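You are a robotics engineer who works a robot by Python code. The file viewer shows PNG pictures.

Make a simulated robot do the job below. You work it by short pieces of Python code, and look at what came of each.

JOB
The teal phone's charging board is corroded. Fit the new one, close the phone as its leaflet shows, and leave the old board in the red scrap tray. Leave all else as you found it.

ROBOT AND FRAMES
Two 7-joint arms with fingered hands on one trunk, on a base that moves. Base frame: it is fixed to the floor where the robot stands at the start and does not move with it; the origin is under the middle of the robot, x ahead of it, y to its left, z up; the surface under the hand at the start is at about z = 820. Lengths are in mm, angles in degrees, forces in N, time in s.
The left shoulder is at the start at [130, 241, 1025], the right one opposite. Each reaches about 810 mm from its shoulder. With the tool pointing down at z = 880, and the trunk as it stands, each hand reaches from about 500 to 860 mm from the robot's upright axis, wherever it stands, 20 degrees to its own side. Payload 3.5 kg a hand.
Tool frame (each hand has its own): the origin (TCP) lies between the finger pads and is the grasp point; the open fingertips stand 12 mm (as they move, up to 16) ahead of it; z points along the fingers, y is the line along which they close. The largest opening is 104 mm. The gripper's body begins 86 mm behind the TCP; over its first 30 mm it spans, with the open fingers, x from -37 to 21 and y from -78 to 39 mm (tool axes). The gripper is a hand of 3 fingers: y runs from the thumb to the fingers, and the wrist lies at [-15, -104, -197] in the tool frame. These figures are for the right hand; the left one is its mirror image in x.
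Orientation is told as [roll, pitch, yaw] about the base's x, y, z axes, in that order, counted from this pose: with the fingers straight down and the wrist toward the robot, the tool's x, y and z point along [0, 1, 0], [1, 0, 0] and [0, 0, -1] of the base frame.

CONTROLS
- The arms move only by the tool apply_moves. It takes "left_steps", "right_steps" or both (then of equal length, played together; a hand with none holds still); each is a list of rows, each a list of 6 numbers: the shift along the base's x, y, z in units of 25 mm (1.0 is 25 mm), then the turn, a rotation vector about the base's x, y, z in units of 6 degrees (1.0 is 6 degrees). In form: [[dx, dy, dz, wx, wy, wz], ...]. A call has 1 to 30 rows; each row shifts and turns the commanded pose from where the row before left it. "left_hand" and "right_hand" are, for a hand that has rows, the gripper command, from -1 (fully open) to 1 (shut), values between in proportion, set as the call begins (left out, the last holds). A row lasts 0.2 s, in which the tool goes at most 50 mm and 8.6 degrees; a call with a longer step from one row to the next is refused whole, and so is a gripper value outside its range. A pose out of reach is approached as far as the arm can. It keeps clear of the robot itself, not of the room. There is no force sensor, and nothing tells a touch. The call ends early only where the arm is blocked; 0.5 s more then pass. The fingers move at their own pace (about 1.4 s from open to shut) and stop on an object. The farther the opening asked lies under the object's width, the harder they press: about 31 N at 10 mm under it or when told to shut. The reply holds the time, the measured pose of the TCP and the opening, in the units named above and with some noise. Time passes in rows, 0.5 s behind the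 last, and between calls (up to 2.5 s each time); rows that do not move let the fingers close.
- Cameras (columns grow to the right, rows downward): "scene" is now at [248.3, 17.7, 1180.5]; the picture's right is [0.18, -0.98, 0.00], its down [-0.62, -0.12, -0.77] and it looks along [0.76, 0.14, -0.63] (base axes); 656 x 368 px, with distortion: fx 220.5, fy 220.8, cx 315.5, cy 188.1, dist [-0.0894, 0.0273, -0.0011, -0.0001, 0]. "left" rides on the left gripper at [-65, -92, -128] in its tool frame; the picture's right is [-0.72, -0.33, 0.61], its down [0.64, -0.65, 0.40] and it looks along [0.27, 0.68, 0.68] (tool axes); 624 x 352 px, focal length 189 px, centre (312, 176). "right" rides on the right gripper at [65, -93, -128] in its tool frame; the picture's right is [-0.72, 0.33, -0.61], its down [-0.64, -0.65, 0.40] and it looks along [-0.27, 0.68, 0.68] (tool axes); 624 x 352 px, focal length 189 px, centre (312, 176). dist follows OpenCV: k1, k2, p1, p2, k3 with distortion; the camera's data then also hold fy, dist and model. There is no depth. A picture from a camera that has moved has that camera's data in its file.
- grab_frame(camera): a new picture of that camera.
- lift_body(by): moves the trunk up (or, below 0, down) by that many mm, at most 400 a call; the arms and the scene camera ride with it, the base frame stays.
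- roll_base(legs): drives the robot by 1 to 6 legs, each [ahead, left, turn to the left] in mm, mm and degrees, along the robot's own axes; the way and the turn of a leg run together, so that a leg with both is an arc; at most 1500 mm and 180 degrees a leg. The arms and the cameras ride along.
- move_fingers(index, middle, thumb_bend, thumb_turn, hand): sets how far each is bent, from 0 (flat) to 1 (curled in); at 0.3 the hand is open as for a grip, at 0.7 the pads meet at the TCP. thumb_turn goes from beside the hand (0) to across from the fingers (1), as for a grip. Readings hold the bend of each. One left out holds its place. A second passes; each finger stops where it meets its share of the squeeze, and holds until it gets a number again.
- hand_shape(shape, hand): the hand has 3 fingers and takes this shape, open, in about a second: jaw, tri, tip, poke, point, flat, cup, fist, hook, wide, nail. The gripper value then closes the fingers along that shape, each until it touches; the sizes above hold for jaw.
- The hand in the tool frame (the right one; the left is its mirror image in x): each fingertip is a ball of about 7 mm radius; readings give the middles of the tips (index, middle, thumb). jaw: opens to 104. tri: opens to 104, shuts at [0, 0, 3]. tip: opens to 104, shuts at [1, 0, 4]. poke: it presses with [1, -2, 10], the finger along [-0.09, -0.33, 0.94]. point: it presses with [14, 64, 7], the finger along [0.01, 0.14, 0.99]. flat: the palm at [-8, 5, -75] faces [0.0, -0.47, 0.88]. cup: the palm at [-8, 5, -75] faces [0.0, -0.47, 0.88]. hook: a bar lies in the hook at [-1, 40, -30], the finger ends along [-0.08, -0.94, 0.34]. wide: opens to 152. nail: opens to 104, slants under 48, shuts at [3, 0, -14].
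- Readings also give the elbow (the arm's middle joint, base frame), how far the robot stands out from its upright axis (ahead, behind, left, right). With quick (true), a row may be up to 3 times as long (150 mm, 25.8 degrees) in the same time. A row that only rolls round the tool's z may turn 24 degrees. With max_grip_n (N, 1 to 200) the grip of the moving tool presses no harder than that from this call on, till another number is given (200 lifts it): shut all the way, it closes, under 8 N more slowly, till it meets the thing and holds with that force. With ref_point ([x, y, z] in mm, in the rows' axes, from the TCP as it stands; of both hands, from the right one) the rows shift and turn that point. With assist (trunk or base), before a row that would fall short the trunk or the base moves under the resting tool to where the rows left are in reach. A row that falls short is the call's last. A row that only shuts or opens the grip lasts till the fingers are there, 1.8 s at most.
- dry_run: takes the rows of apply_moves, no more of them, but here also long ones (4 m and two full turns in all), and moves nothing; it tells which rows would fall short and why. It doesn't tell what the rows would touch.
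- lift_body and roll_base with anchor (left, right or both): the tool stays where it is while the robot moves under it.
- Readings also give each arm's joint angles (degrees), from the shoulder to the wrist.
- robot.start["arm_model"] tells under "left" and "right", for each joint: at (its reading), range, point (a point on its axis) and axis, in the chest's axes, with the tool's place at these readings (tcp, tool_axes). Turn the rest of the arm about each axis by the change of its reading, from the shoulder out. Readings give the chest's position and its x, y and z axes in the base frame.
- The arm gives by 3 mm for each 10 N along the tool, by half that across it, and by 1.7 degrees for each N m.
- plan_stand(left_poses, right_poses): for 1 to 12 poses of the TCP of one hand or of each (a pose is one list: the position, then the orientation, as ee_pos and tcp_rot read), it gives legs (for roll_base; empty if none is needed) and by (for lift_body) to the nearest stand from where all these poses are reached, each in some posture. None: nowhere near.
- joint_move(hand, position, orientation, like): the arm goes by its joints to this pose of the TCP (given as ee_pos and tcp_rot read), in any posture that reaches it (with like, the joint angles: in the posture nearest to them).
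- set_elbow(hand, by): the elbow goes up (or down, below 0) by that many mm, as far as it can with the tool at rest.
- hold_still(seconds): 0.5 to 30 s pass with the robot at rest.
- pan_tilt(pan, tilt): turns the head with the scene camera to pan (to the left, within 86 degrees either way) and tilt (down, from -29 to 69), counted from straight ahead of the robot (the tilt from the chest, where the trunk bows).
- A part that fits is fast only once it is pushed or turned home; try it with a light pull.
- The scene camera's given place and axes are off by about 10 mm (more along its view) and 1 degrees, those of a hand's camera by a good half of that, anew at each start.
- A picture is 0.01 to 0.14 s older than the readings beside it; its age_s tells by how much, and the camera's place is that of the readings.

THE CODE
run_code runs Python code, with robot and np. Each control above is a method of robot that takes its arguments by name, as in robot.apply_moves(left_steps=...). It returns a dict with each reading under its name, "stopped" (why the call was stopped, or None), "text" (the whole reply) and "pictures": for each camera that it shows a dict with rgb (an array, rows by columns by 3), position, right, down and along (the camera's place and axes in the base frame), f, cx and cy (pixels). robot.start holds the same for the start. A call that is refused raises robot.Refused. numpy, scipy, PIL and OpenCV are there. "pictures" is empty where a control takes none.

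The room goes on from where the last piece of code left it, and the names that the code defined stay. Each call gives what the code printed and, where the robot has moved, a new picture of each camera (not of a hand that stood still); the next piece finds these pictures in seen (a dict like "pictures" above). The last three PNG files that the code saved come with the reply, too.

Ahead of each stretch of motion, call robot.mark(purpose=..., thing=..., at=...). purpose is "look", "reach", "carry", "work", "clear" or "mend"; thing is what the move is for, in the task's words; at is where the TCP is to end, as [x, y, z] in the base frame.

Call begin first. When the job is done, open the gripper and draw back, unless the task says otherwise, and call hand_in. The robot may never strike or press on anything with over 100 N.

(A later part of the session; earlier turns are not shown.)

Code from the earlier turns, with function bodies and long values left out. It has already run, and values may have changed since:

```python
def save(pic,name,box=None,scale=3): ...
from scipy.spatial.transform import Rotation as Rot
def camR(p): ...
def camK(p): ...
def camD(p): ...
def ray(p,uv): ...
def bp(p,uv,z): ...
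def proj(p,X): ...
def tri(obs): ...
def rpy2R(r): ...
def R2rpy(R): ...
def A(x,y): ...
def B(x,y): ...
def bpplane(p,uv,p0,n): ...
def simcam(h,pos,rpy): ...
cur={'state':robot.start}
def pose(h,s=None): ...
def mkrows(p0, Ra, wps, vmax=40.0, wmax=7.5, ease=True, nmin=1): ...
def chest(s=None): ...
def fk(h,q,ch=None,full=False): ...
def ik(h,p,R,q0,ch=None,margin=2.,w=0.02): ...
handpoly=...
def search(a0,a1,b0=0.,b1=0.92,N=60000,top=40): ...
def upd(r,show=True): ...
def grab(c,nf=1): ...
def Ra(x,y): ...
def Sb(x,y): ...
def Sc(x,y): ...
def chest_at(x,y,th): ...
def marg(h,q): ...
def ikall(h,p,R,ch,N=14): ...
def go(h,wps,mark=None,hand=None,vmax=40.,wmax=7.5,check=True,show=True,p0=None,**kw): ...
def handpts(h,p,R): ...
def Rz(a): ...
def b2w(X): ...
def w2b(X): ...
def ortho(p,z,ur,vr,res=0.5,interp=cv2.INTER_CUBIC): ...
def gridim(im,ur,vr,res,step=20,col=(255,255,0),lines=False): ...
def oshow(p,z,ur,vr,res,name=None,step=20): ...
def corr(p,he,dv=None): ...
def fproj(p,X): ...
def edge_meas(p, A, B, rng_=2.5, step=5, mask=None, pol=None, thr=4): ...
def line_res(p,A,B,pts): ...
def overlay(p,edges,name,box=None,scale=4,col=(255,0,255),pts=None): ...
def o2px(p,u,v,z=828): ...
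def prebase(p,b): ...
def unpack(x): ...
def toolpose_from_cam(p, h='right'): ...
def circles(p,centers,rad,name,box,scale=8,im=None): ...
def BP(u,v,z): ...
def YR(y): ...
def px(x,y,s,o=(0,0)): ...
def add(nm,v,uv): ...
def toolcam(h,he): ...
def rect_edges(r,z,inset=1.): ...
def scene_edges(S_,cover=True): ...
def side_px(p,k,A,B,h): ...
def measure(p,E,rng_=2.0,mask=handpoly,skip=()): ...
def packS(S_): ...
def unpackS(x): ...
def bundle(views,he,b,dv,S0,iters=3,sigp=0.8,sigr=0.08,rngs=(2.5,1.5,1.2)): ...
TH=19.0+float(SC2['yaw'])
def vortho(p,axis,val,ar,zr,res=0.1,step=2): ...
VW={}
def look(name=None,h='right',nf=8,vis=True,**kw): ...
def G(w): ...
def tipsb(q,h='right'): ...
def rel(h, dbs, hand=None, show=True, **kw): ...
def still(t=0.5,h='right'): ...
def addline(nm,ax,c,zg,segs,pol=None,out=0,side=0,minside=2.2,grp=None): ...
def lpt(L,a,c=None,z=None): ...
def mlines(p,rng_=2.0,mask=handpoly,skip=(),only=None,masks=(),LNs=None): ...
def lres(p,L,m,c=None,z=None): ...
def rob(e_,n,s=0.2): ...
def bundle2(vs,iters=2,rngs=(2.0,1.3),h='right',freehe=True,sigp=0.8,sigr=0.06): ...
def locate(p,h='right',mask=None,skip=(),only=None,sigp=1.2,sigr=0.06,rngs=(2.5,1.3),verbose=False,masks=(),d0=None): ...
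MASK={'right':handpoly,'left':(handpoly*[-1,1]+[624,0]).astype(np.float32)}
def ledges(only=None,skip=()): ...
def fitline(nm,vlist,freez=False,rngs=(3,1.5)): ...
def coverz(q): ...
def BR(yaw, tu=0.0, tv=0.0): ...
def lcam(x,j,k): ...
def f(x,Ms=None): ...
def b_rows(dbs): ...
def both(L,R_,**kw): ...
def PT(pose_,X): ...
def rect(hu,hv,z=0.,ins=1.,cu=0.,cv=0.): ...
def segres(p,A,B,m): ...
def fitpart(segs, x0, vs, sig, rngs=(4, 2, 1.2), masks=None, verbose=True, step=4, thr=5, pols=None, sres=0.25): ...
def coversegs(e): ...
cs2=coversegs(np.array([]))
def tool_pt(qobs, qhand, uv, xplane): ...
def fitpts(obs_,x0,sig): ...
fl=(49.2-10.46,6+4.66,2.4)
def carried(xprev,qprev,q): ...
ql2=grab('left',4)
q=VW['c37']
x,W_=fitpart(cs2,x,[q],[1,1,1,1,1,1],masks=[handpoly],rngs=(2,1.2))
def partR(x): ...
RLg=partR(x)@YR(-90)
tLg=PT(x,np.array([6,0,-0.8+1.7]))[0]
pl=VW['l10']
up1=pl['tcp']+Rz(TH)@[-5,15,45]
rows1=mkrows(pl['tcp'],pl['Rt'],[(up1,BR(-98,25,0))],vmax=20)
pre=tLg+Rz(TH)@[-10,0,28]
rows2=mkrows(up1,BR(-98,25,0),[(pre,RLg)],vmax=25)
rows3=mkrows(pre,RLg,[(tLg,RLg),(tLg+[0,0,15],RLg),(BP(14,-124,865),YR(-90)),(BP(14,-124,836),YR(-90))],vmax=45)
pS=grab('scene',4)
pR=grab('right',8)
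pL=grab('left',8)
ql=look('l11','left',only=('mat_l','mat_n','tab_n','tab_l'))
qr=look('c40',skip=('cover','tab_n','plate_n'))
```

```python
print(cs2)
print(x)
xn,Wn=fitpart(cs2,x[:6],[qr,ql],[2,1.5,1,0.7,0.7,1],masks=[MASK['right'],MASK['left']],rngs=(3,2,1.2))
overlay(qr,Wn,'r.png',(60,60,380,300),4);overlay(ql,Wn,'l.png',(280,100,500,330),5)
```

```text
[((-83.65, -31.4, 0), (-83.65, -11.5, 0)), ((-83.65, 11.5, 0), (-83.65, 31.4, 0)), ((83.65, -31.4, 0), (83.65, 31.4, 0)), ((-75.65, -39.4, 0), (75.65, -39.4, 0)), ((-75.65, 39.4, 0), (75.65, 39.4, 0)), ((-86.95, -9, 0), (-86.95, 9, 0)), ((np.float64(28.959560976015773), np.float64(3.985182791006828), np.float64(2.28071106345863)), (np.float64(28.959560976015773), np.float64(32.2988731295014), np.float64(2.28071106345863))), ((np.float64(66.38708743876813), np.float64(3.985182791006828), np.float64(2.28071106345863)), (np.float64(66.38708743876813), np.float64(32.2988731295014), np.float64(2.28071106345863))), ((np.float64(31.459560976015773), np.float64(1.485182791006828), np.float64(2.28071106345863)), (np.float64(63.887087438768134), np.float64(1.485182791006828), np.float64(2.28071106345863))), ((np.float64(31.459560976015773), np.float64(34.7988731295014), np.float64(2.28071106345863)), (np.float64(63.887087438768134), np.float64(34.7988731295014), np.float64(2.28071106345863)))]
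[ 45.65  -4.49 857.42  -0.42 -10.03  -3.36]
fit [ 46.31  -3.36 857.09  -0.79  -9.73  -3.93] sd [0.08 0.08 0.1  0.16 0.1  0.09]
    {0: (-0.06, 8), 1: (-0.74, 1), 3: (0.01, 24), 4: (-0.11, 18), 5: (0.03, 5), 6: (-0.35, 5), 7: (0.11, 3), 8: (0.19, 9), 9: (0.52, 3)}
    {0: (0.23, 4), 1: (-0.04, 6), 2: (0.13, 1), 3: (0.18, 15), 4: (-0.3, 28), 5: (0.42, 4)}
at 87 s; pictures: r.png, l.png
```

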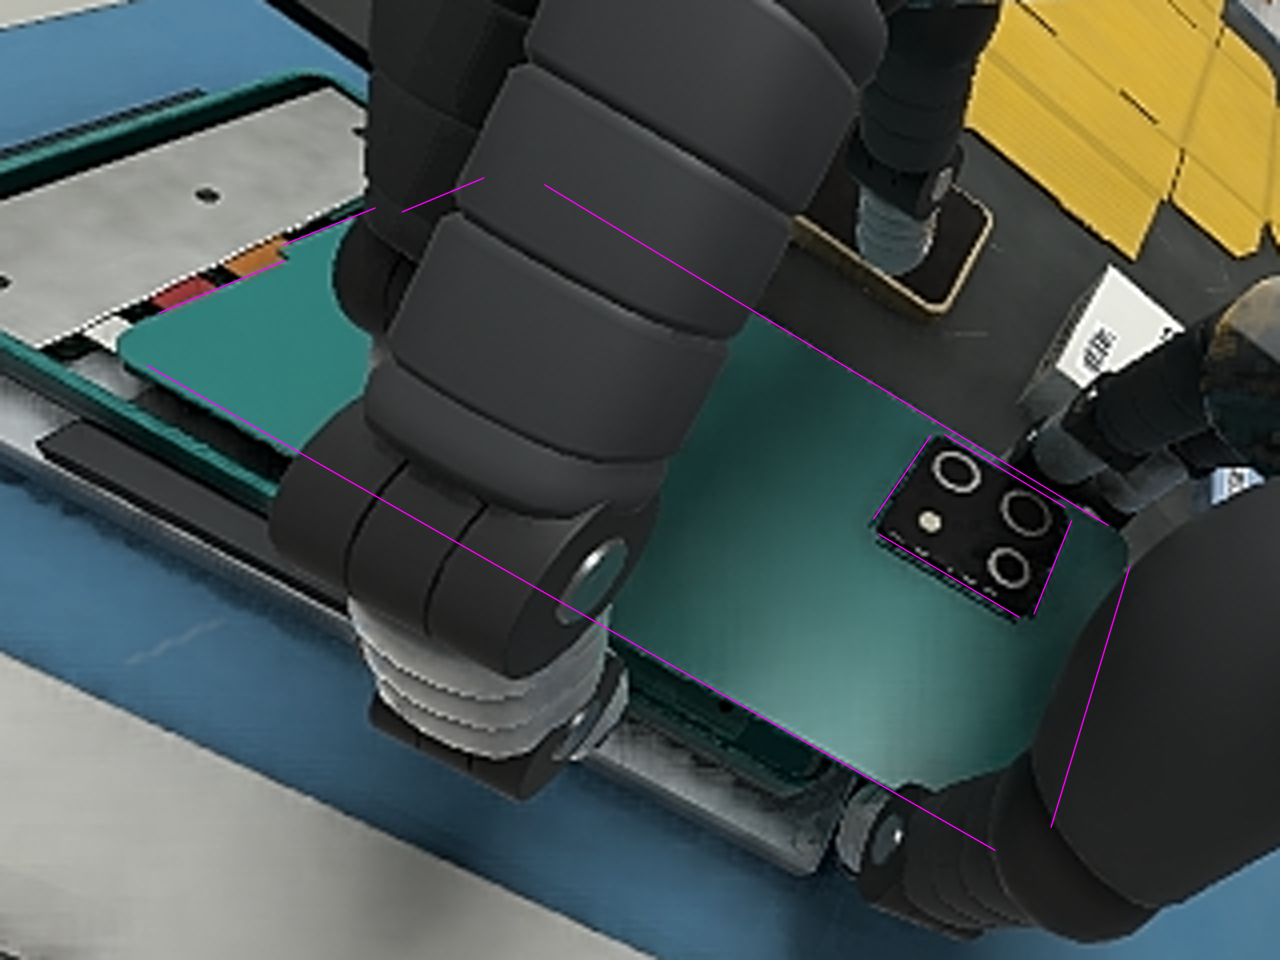

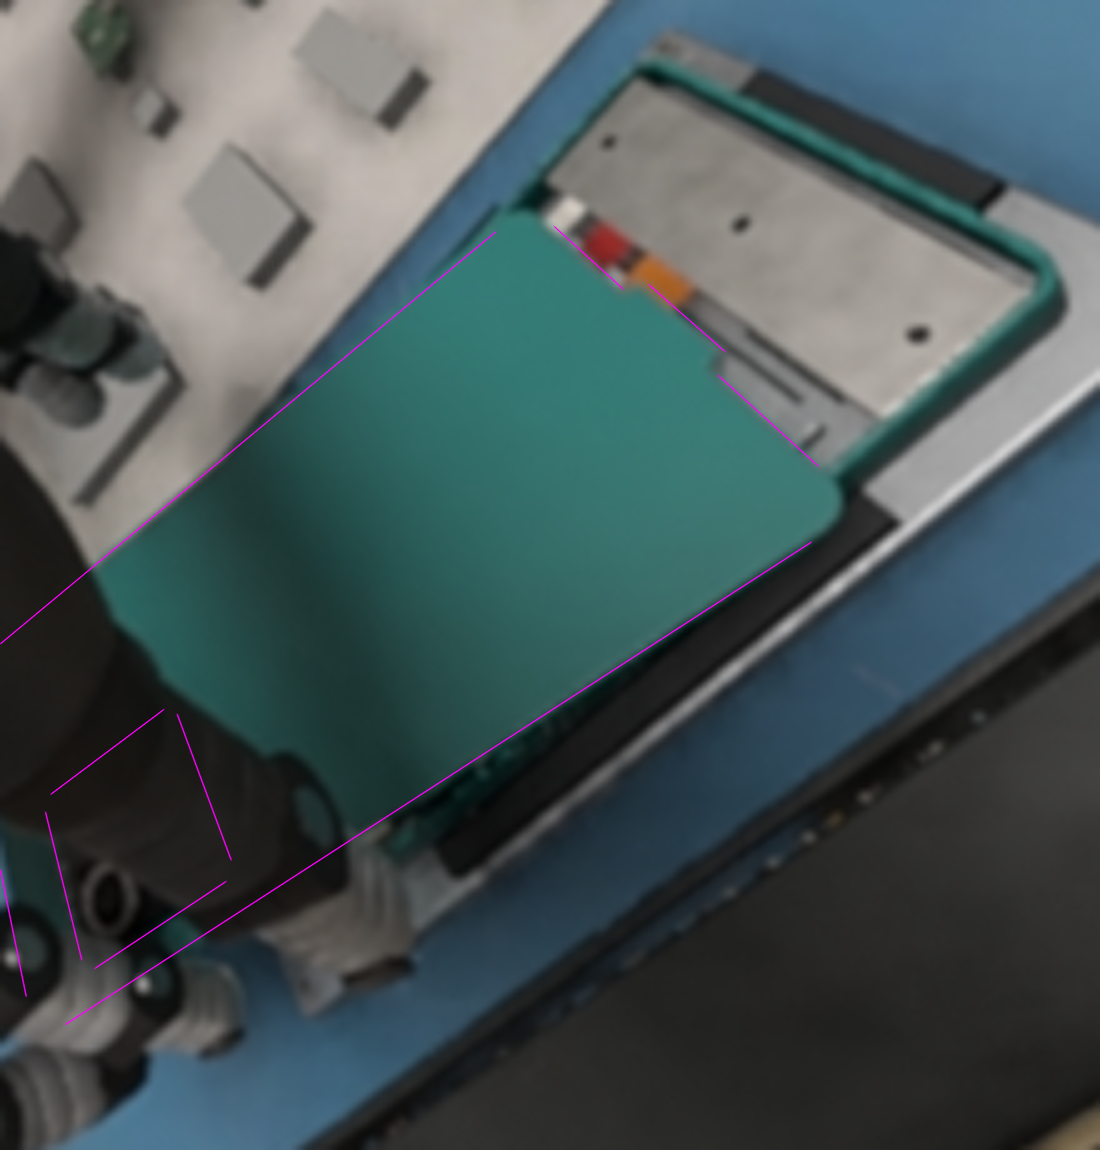

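```python
x=xn
tLg=PT(x,np.array([5.5,0,0.95]))[0]
Rc_=Rz(TH)@Rot.from_euler('xyz',x[3:6],degrees=True).as_matrix()
RLg=Rc_@Rz(-TH)@YR(-90)
print(w2b(tLg),R2rpy(Rz(-TH)@RLg))
go('left',[(tLg,RLg)],mark=('reach','back cover'),vmax=14,p0=(ql['tcp'],ql['Rt']))
ql=look('l12','left',only=('mat_l','mat_n','tab_n','tab_l'))
qr=look('c41',skip=('cover','tab_n','plate_n'))
def tocover(X,x): return (np.atleast_2d(X)-x[:3])@Rot.from_euler('xyz',x[3:6],degrees=True).as_matrix()
tb=tipsb(ql,'left');print(tb,tocover(tb,x))
circles(qr,b2w(tb),7,'r.png',(100,80,380,300),4);circles(ql,b2w(tb),7,'l.png',(240,100,480,330),5)
```

```text
[ 51.56  -3.71 858.96] [  9.73  -0.77 -94.06]
t 88.9 stopped None
  left [699.8, 185.2, 857.8] [9.5, -0.6, -74.7] w 99.6 jaw q [86.9, 11.6, -51.4, 80.0, 76.3, -81.8, -38.0]
  right [756.2, 195.1, 857.4] [6.1, -1.1, 106.8] w 68.6 jaw q [102.1, 3.1, -60.9, 33.1, 98.7, -86.9, -59.5]
look l12 tcp(b) [ 51.72  -3.15 859.5 ] rpy [  9.53  -0.55 -93.92] | cam [ 51.91  -1.22 858.41] | read [ 52.03  -2.07 857.8 ] d [ 0.4  -1.97  1.09 -0.   -0.    0.05]
look c41 tcp(b) [106.47  -9.39 857.44] rpy [ 6.   -1.   87.49] | cam [107.57  -9.44 857.87] | read [108.54 -11.32 857.4 ] d [-0.94 -0.37 -0.44  0.02  0.01  0.05]
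[[ 42.79 -57.62 854.7 ]
 [ 59.57 -60.85 857.57]
 [ 56.27  53.75 856.93]] [[ -0.2  -54.34  -3.14]
 [ 17.   -56.41  -3.21]
 [  5.91  57.66  -0.39]]
at 89 s; pictures: scene, left, r.png, l.png
```

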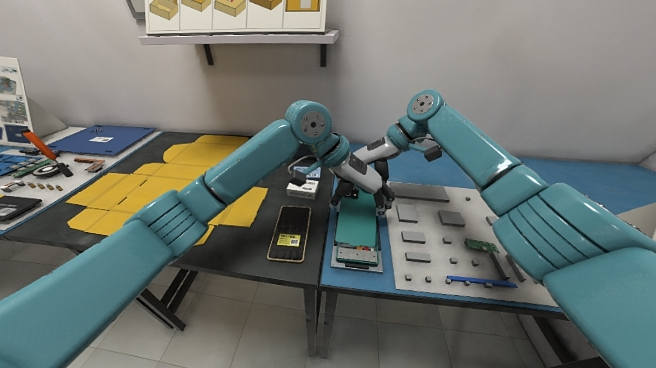

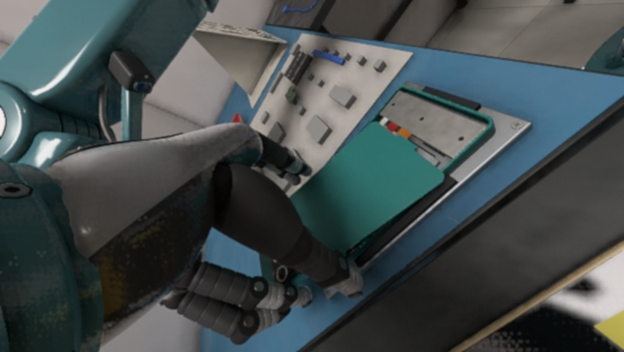

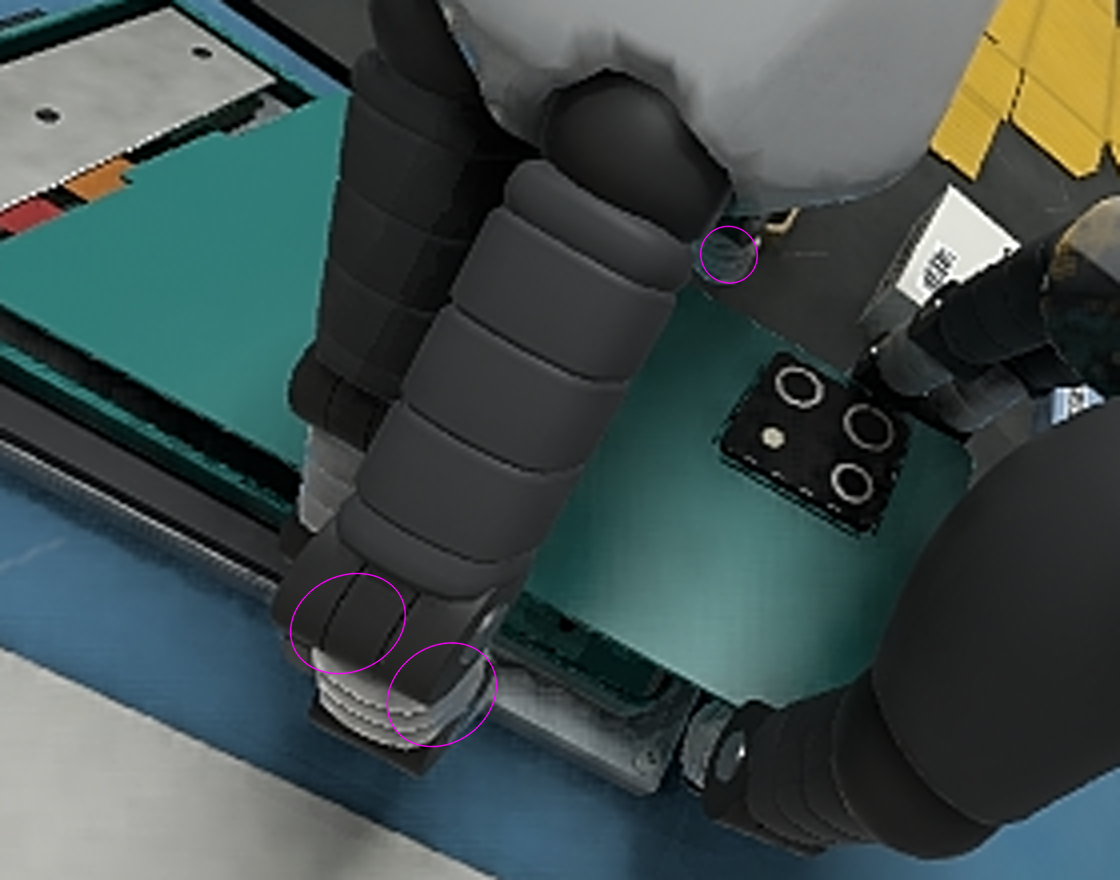

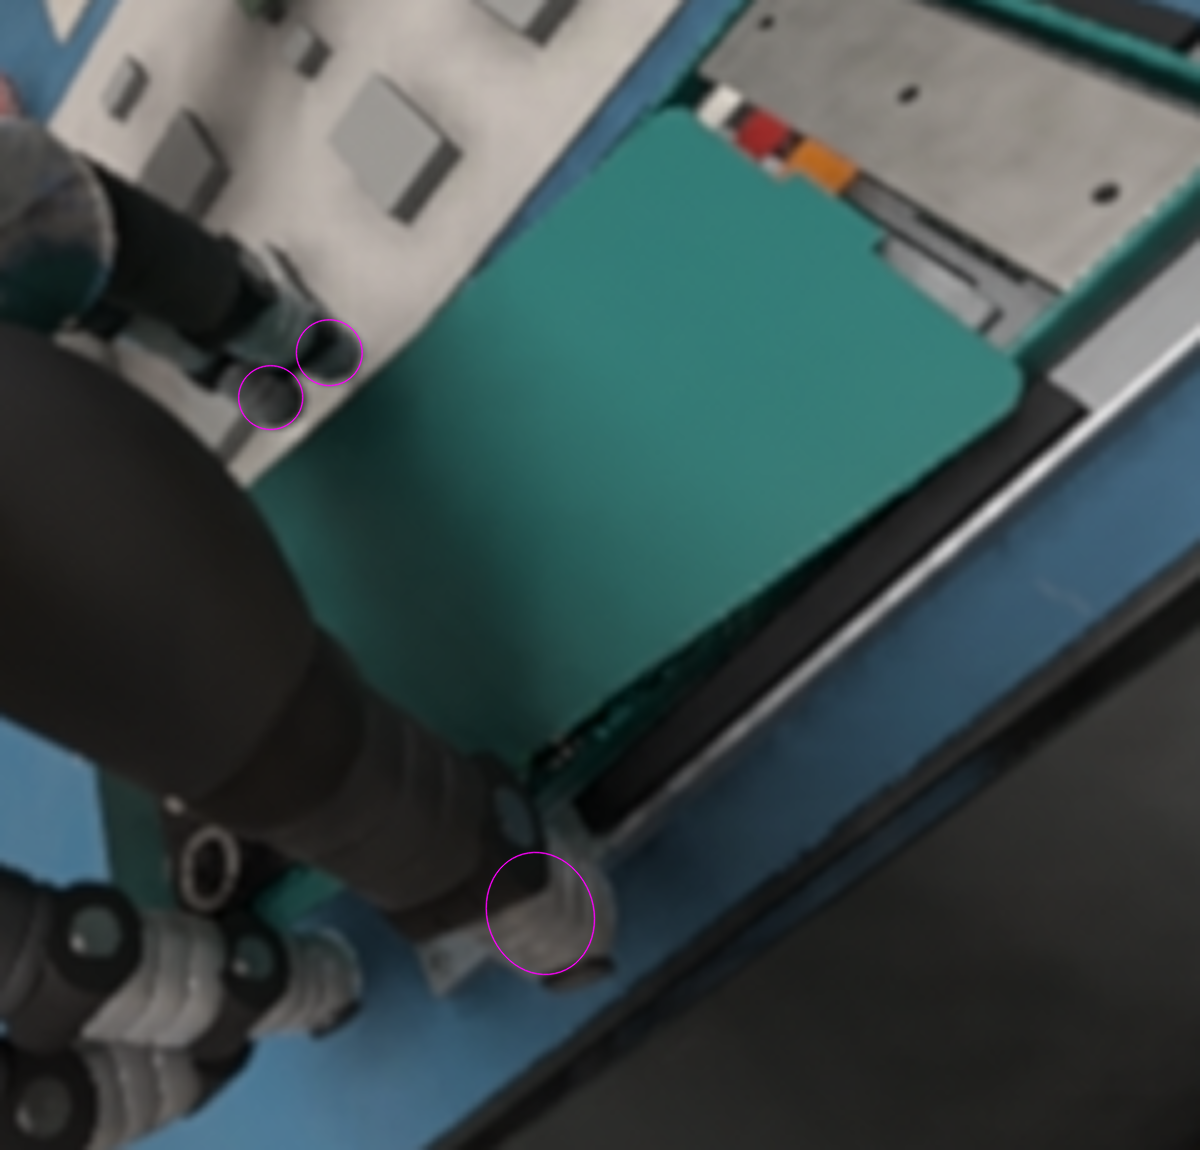

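```python
rel('left',[(0.1,0,-0.8,-0.7,0,0)])
rel('left',[(0,0,0)],hand=1,max_grip_n=4)
ql=look('l13','left',only=('mat_l','mat_n','tab_n','tab_l'))
qr=look('c42',skip=('cover','tab_n','plate_n'))
xn,Wn=fitpart(cs2,x[:6],[qr,ql],[2,1.5,1,0.7,0.7,1],masks=[MASK['right'],MASK['left']],rngs=(3,2,1.2))
tb=tipsb(ql,'left');print(tb,tocover(tb,xn))
im=overlay(qr,Wn,None,(100,80,380,300),4);circles(qr,b2w(tb),7,'r.png',(100,80,380,300),4,im)
im=overlay(ql,Wn,None,(240,100,480,330),5);circles(ql,b2w(tb),7,'l.png',(240,100,480,330),5,im)
```

```text
t 89.6 stop None [ 52.49  -3.18 857.3 ] [9.7, -1.4, -74.7] w 99.6 [[-6.0, 54.9, 4.4], [11.2, 57.0, 4.4], [0.3, -57.1, 2.1]]
t 90.9 stop None [ 52.74  -2.74 856.8 ] [9.7, -1.4, -74.7] w 80.6 [[-6.4, 52.0, 4.9], [10.8, 46.9, 3.5], [-0.7, -43.8, 2.5]]
look l13 tcp(b) [ 52.42  -3.35 859.08] rpy [  9.61  -1.29 -93.97] | cam [ 53.93  -1.38 858.  ] | read [ 52.74  -2.74 856.8 ] d [-0.75 -2.27  1.04 -0.03  0.   -0.01]
look c42 tcp(b) [105.97  -9.57 856.83] rpy [ 5.99 -1.09 87.56] | cam [107.15  -9.48 857.32] | read [108.57 -11.54 857.3 ] d [-0.98 -0.54 -0.52  0.03  0.03  0.01]
fit [ 47.15  -3.99 856.57  -0.89  -7.23  -2.08] sd [0.08 0.09 0.09 0.16 0.1  0.1 ]
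    {0: (0.01, 8), 1: (-0.09, 5), 3: (-0.08, 43), 4: (0.75, 13), 5: (-0.9, 5), 6: (-0.1, 5), 7: (-0.01, 4), 8: (0.12, 9), 9: (-0.25, 3)}
    {0: (-0.36, 4), 1: (0.23, 6), 2: (-0.41, 2), 3: (0.08, 14), 4: (-1.54, 23), 5: (0.5, 4)}
[[ 43.34 -54.96 854.34]
 [ 60.38 -50.94 858.48]
 [ 55.18  40.3  855.51]] [[ -2.23 -51.04  -2.76]
 [ 15.05 -46.43  -0.71]
 [  6.23  44.57  -1.17]]
at 91 s; pictures: scene, left, r.png, l.png
```

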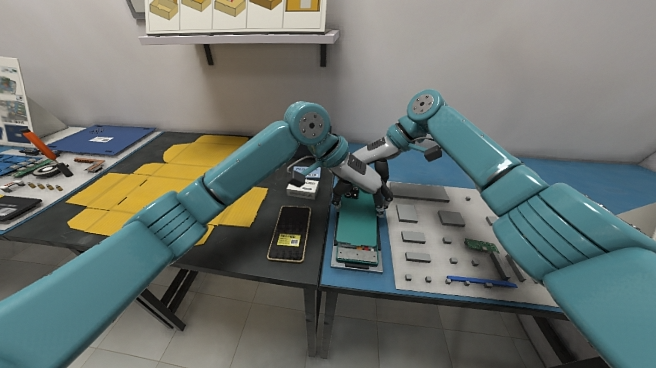

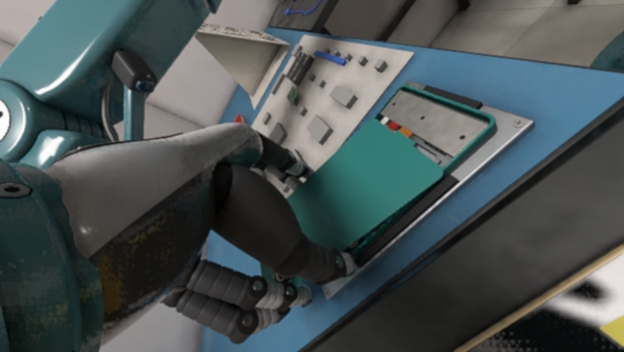

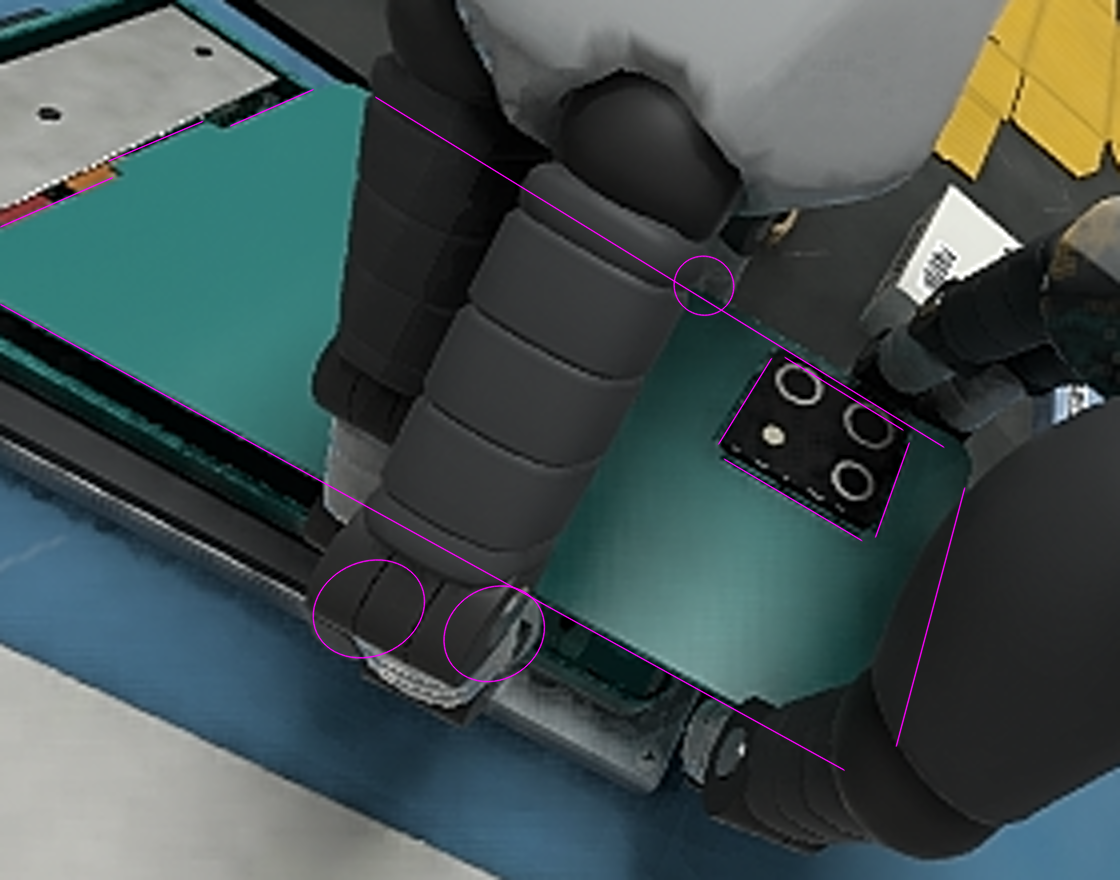

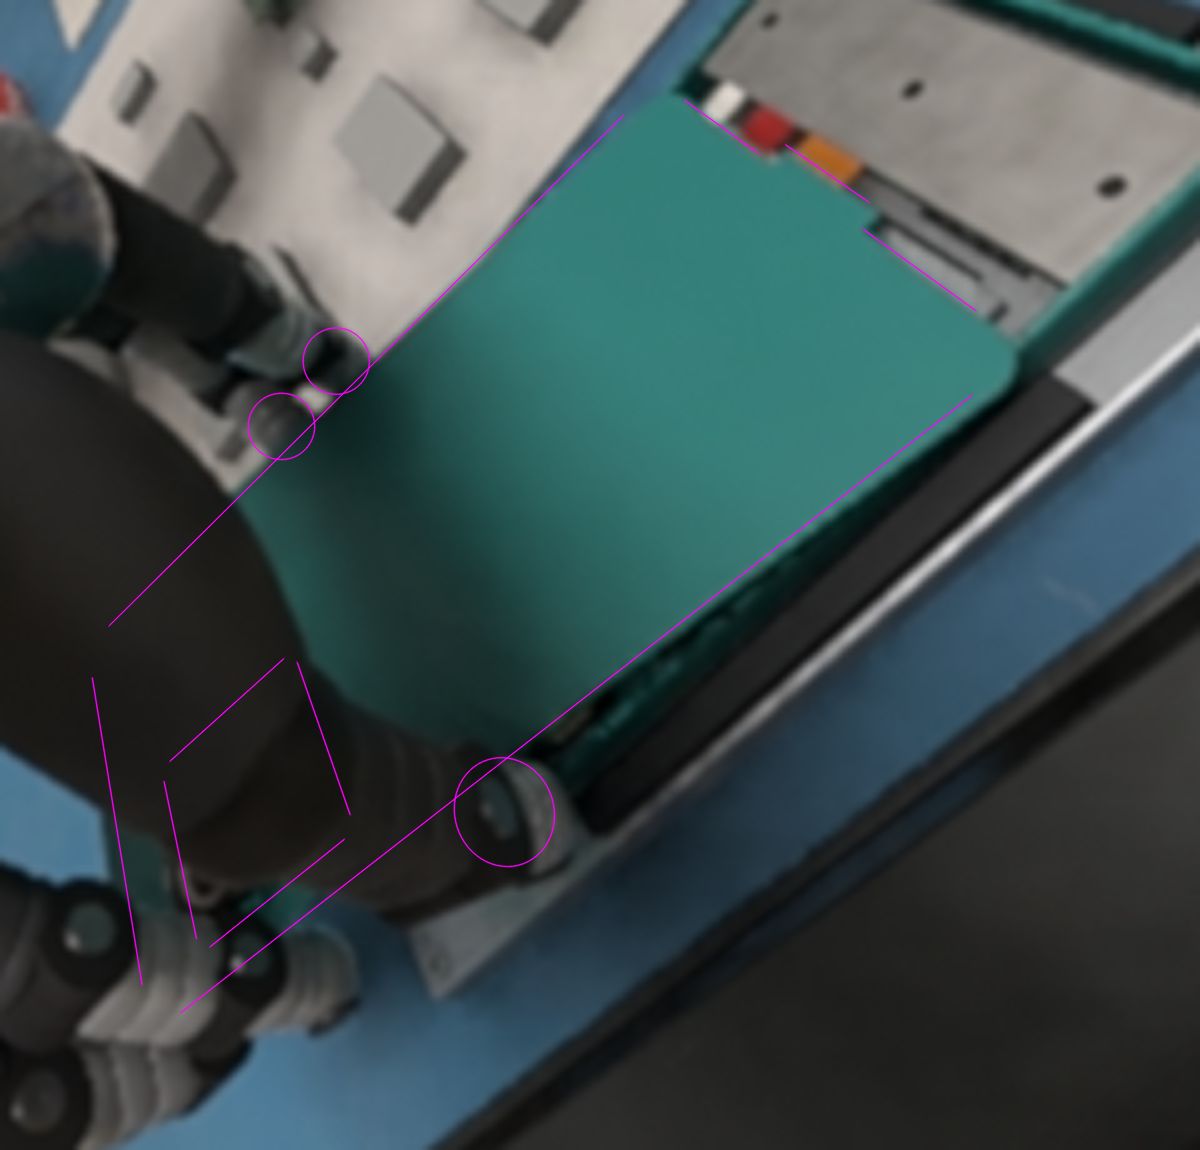

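```python
for init in ([47,-3.5,858.5,1,-6.5,-2.5],[47,-3,859,2.5,-7,-3]):
    xn,Wn=fitpart(cs2,init,[qr,ql],[2,2,2,2,2,2],masks=[MASK['right'],MASK['left']],rngs=(3,2,1.2))
print(tocover(tb,xn))
im=overlay(qr,Wn,None,(60,80,380,300),4);circles(qr,b2w(tb),7,'r.png',(60,80,380,300),4,im)
im=overlay(ql,Wn,None,(240,100,480,330),5);circles(ql,b2w(tb),7,'l.png',(240,100,480,330),5,im)
```

```text
fit [ 47.03  -3.29 856.82  -1.72  -7.05  -2.67] sd [0.08 0.09 0.1  0.17 0.1  0.11]
    {0: (-0.54, 6), 1: (0.0, 5), 3: (-0.08, 34), 4: (-0.14, 10), 5: (-0.09, 5), 6: (-0.13, 5), 7: (-0.02, 4), 8: (0.15, 9), 9: (-0.32, 3)}
    {0: (0.35, 4), 1: (0.1, 6), 2: (-0.38, 2), 3: (-0.01, 15), 4: (0.03, 30), 5: (0.85, 4)}
fit [ 46.77  -3.08 858.09  -0.97  -8.07  -2.95] sd [0.08 0.08 0.12 0.17 0.11 0.1 ]
    {0: (-0.83, 8), 1: (0.09, 5), 3: (0.53, 31), 4: (-0.08, 9), 5: (-0.29, 5), 6: (-0.07, 5), 7: (-0.83, 3), 8: (-0.14, 9), 9: (-0.01, 3)}
    {0: (0.48, 4), 1: (0.05, 6), 2: (-0.07, 2), 3: (0.27, 15), 4: (-0.03, 33), 5: (0.99, 4)}
[[ -1.28 -51.92  -4.48]
 [ 15.95 -47.06  -2.66]
 [  5.74  43.8   -2.67]]
at 91 s; pictures: r.png, l.png
```

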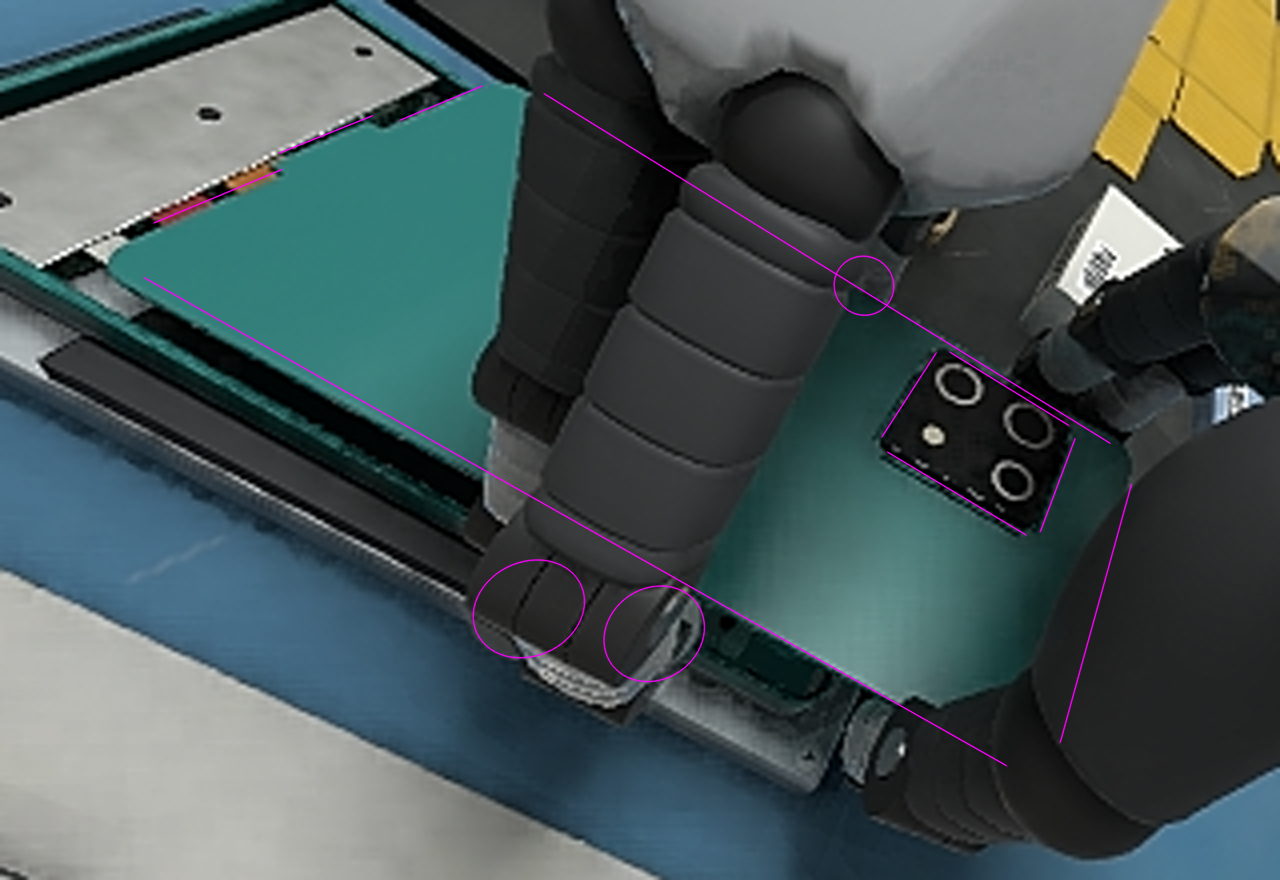

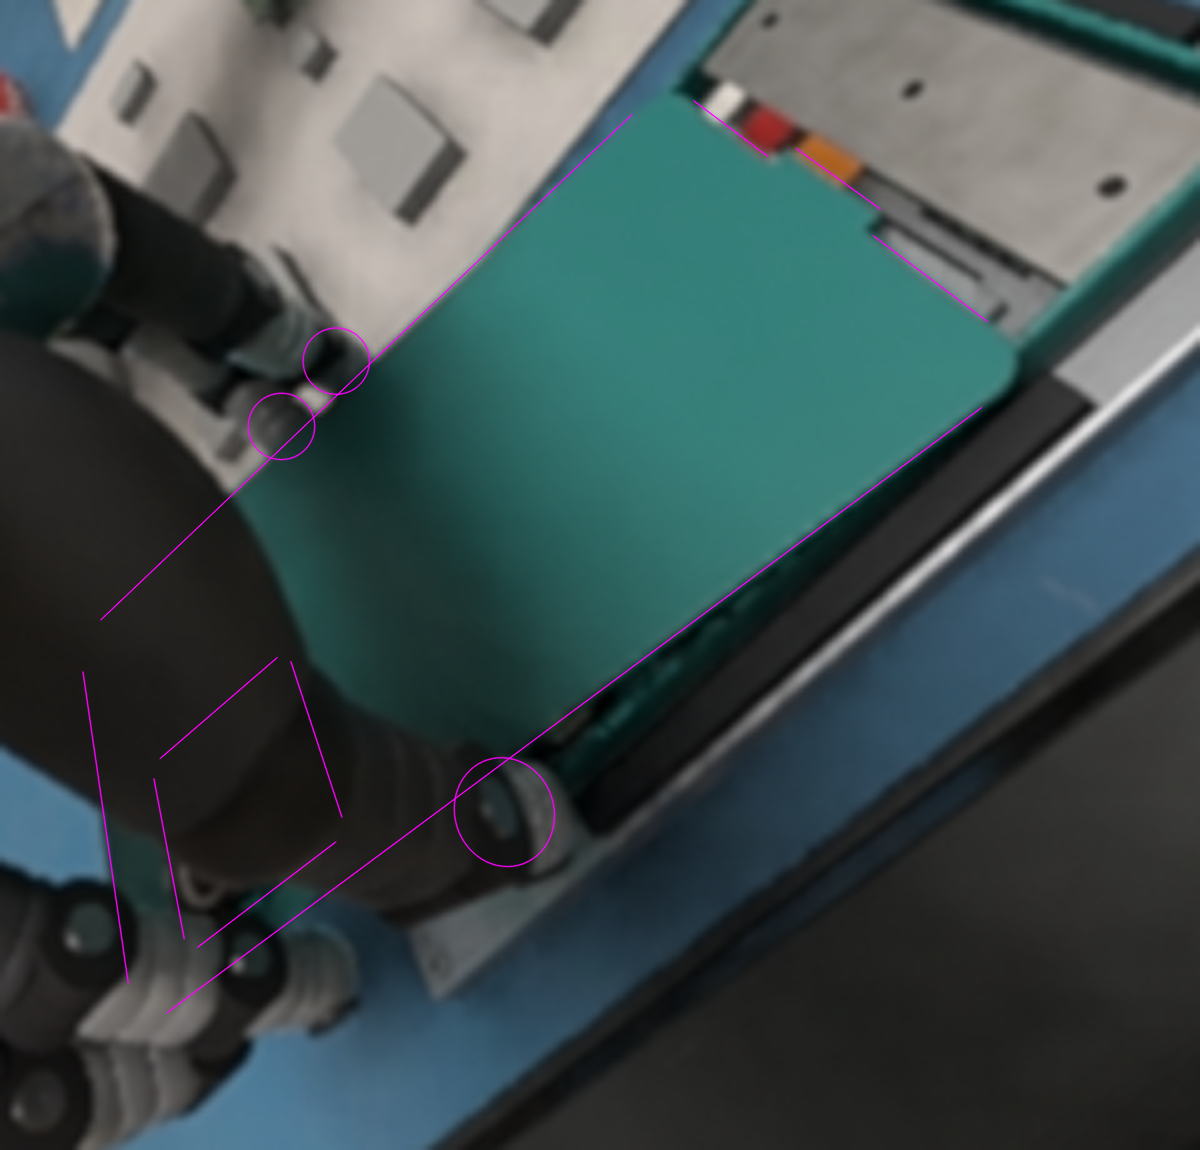

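```python
x=xn
robot.mark(purpose='clear',thing='back cover',at=[float(a) for a in BP(106,-12,895)])
rel('right',[(0,0,0),(0,0,0),(0,0,8),(0,0,16),(0,-3,14)],hand=-1,max_grip_n=18)
ql=look('l14','left',only=('mat_l','mat_n','tab_n','tab_l'))
qr=look('c43',skip=('cover','tab_n','plate_n'))
save(ql,'l.png',(240,100,480,330),5);save(qr,'r.png',None,2)
print(cur['state']['left_fingertips'],cur['state']['left_width'])
```

```text
t 93.8 stop None [106.7  -13.85 897.8 ] [6.0, -1.1, 106.8] w 102.0 [[6.1, 58.6, 3.1], [-11.3, 59.5, 3.9], [0.2, -59.7, 1.9]]
look l14 tcp(b) [ 52.38  -3.64 859.08] rpy [  9.58  -1.32 -93.87] | cam [ 53.85  -1.8  858.12] | read [ 52.71  -3.15 856.9 ] d [-0.77 -2.16  0.94 -0.03  0.01 -0.  ]
look c43 tcp(b) [105.47 -13.04 897.56] rpy [ 5.91 -1.05 87.55] | cam [105.89 -13.77 898.66] | read [106.7  -13.85 897.8 ] d [-0.62  0.56 -1.09 -0.    0.01 -0.  ]
[[-5.9, 51.5, 4.6], [10.7, 44.2, 4.2], [0.1, -41.4, 3.2]] 80.3
at 94 s; pictures: scene, right, l.png, r.png
```

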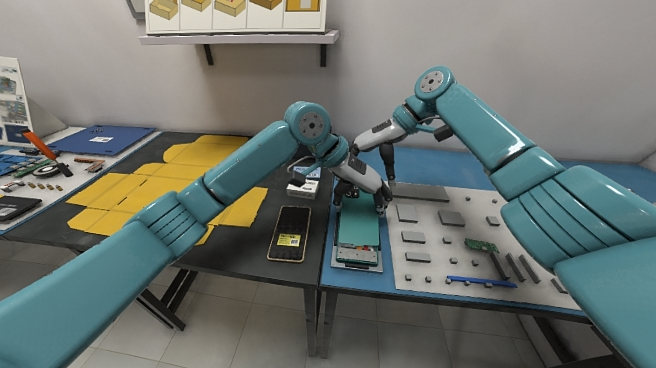

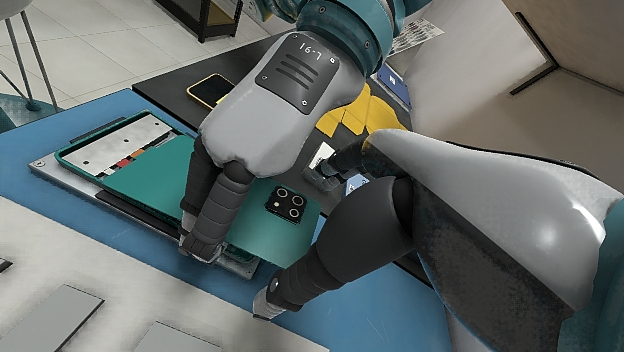

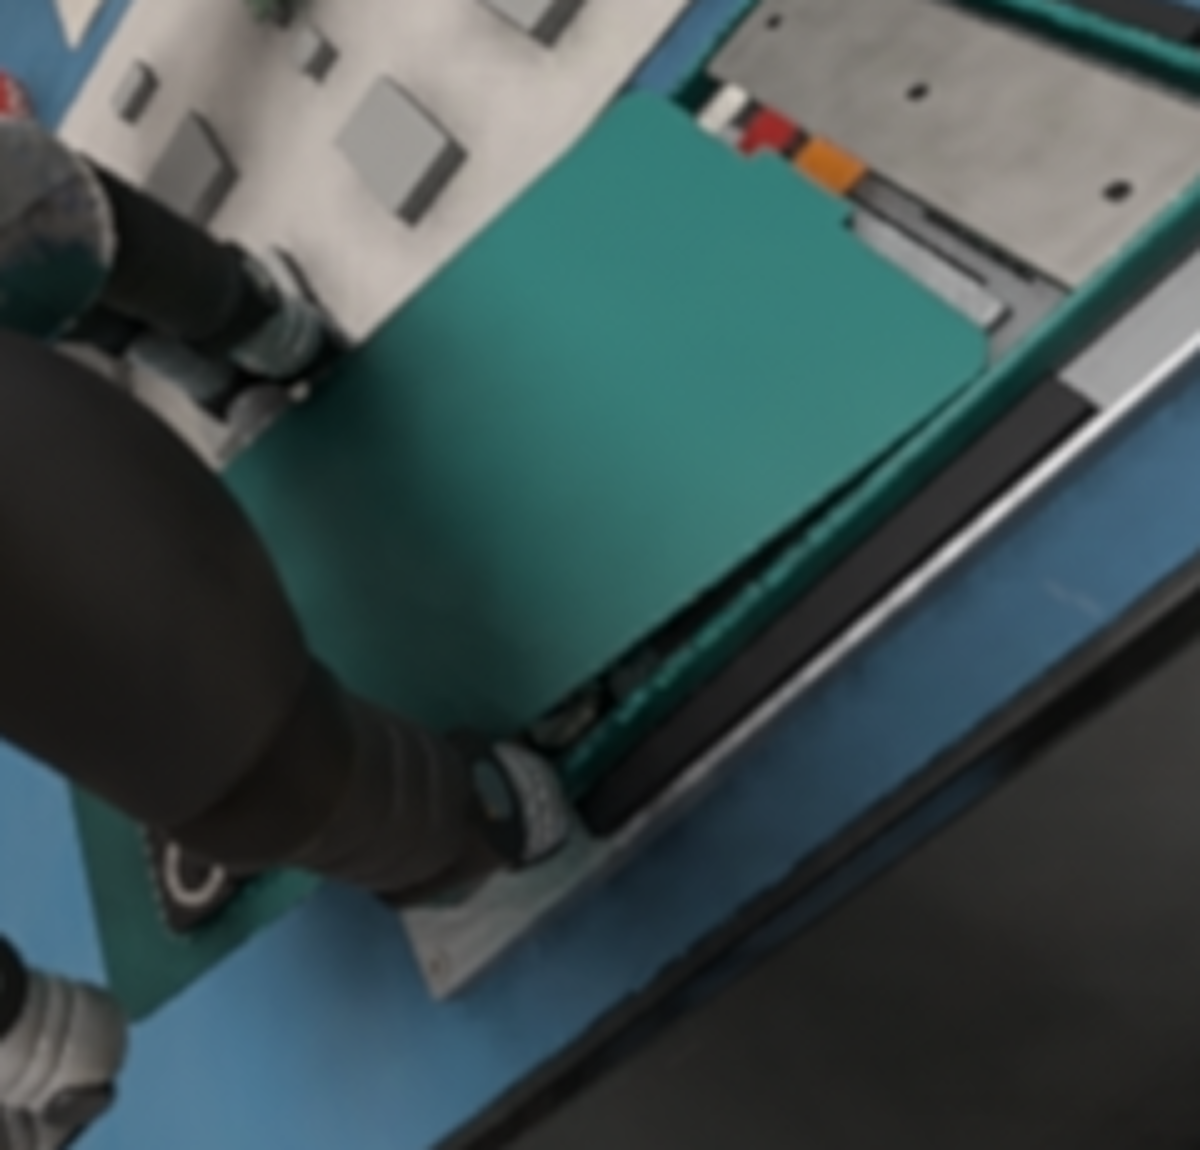

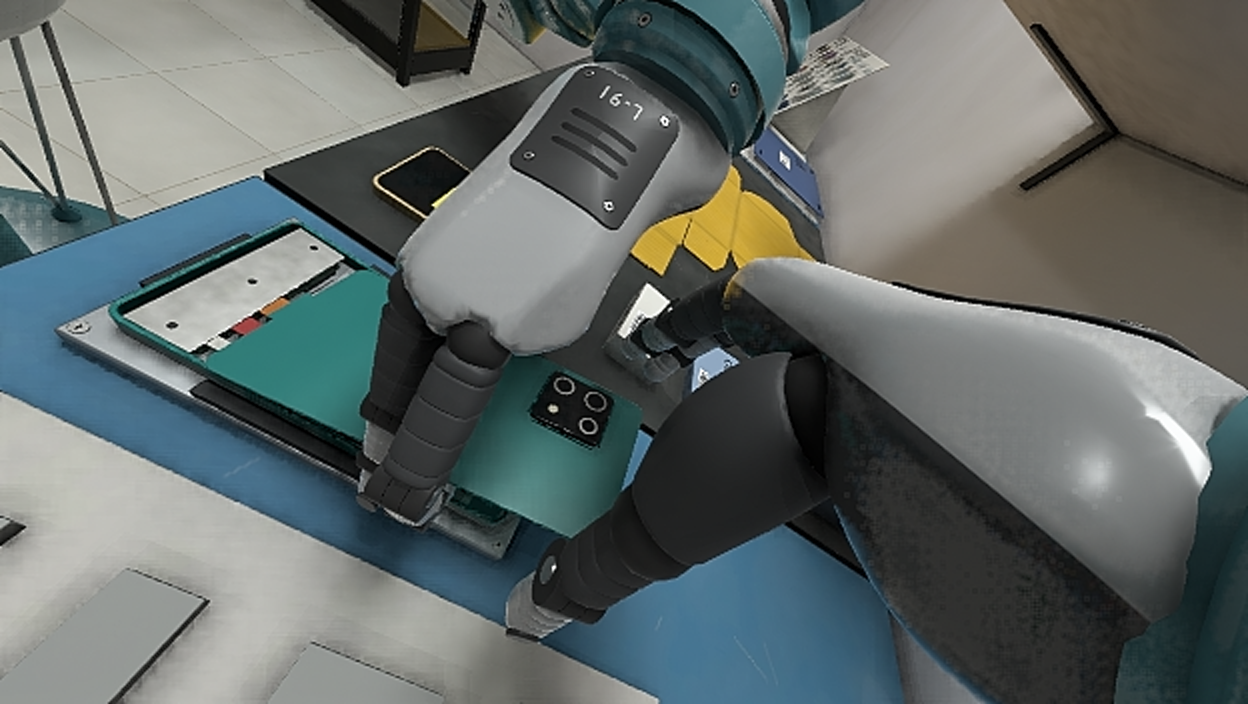

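```python
best=None
for init in ([47,-6,858.5,-2,-9,-3],[47,-7,857,-2,-10,-2],[47,-5.5,859.5,-3,-9,-3]):
    xn,Wn=fitpart(cs2,init,[qr,ql],[2,3,2,2,2,2],masks=[MASK['right'],MASK['left']],rngs=(4,2,1.2))
tb=tipsb(ql,'left');print(tocover(tb,xn))
im=overlay(qr,Wn,None,(40,80,360,300),4);circles(qr,b2w(tb),7,'r.png',(40,80,360,300),4,im)
im=overlay(ql,Wn,None,(240,100,480,330),5);circles(ql,b2w(tb),7,'l.png',(240,100,480,330),5,im)
```

```text
fit [ 47.32  -6.63 858.87  -4.47 -10.51  -0.51] sd [0.09 0.09 0.11 0.19 0.14 0.09]
    {0: (-0.09, 6), 1: (-0.14, 4), 2: (0.04, 4), 3: (0.09, 34), 4: (0.09, 24), 5: (-0.35, 4), 6: (-1.16, 5), 7: (-0.29, 5), 8: (0.08, 8), 9: (-0.26, 6)}
    {0: (0.01, 4), 1: (0.05, 6), 3: (0.08, 15), 4: (-1.12, 33), 5: (0.26, 4)}
fit [ 47.35  -6.63 858.87  -4.45 -10.49  -0.48] sd [0.09 0.09 0.11 0.19 0.15 0.09]
    {0: (-0.11, 6), 1: (-0.11, 4), 2: (0.03, 4), 3: (-0.04, 35), 4: (0.11, 24), 5: (-0.36, 4), 6: (-1.17, 5), 7: (-0.31, 5), 8: (0.08, 8), 9: (-0.24, 5)}
    {0: (0.31, 4), 1: (0.05, 6), 3: (0.07, 15), 4: (-1.17, 33), 5: (0.25, 4)}
fit [ 47.32  -6.64 858.87  -4.49 -10.52  -0.51] sd [0.09 0.09 0.11 0.19 0.14 0.09]
    {0: (-0.09, 6), 1: (-0.14, 4), 2: (0.04, 4), 3: (0.17, 33), 4: (0.1, 25), 5: (-0.36, 4), 6: (-1.15, 5), 7: (-0.29, 5), 8: (0.08, 8), 9: (-0.28, 6)}
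    {0: (0.01, 4), 1: (0.05, 6), 3: (0.07, 15), 4: (-1.13, 33), 5: (0.25, 4)}
[[ -3.73 -47.77  -7.26]
 [ 13.24 -41.37  -6.87]
 [  7.24  44.53  -1.81]]
at 94 s; pictures: r.png, l.png
```

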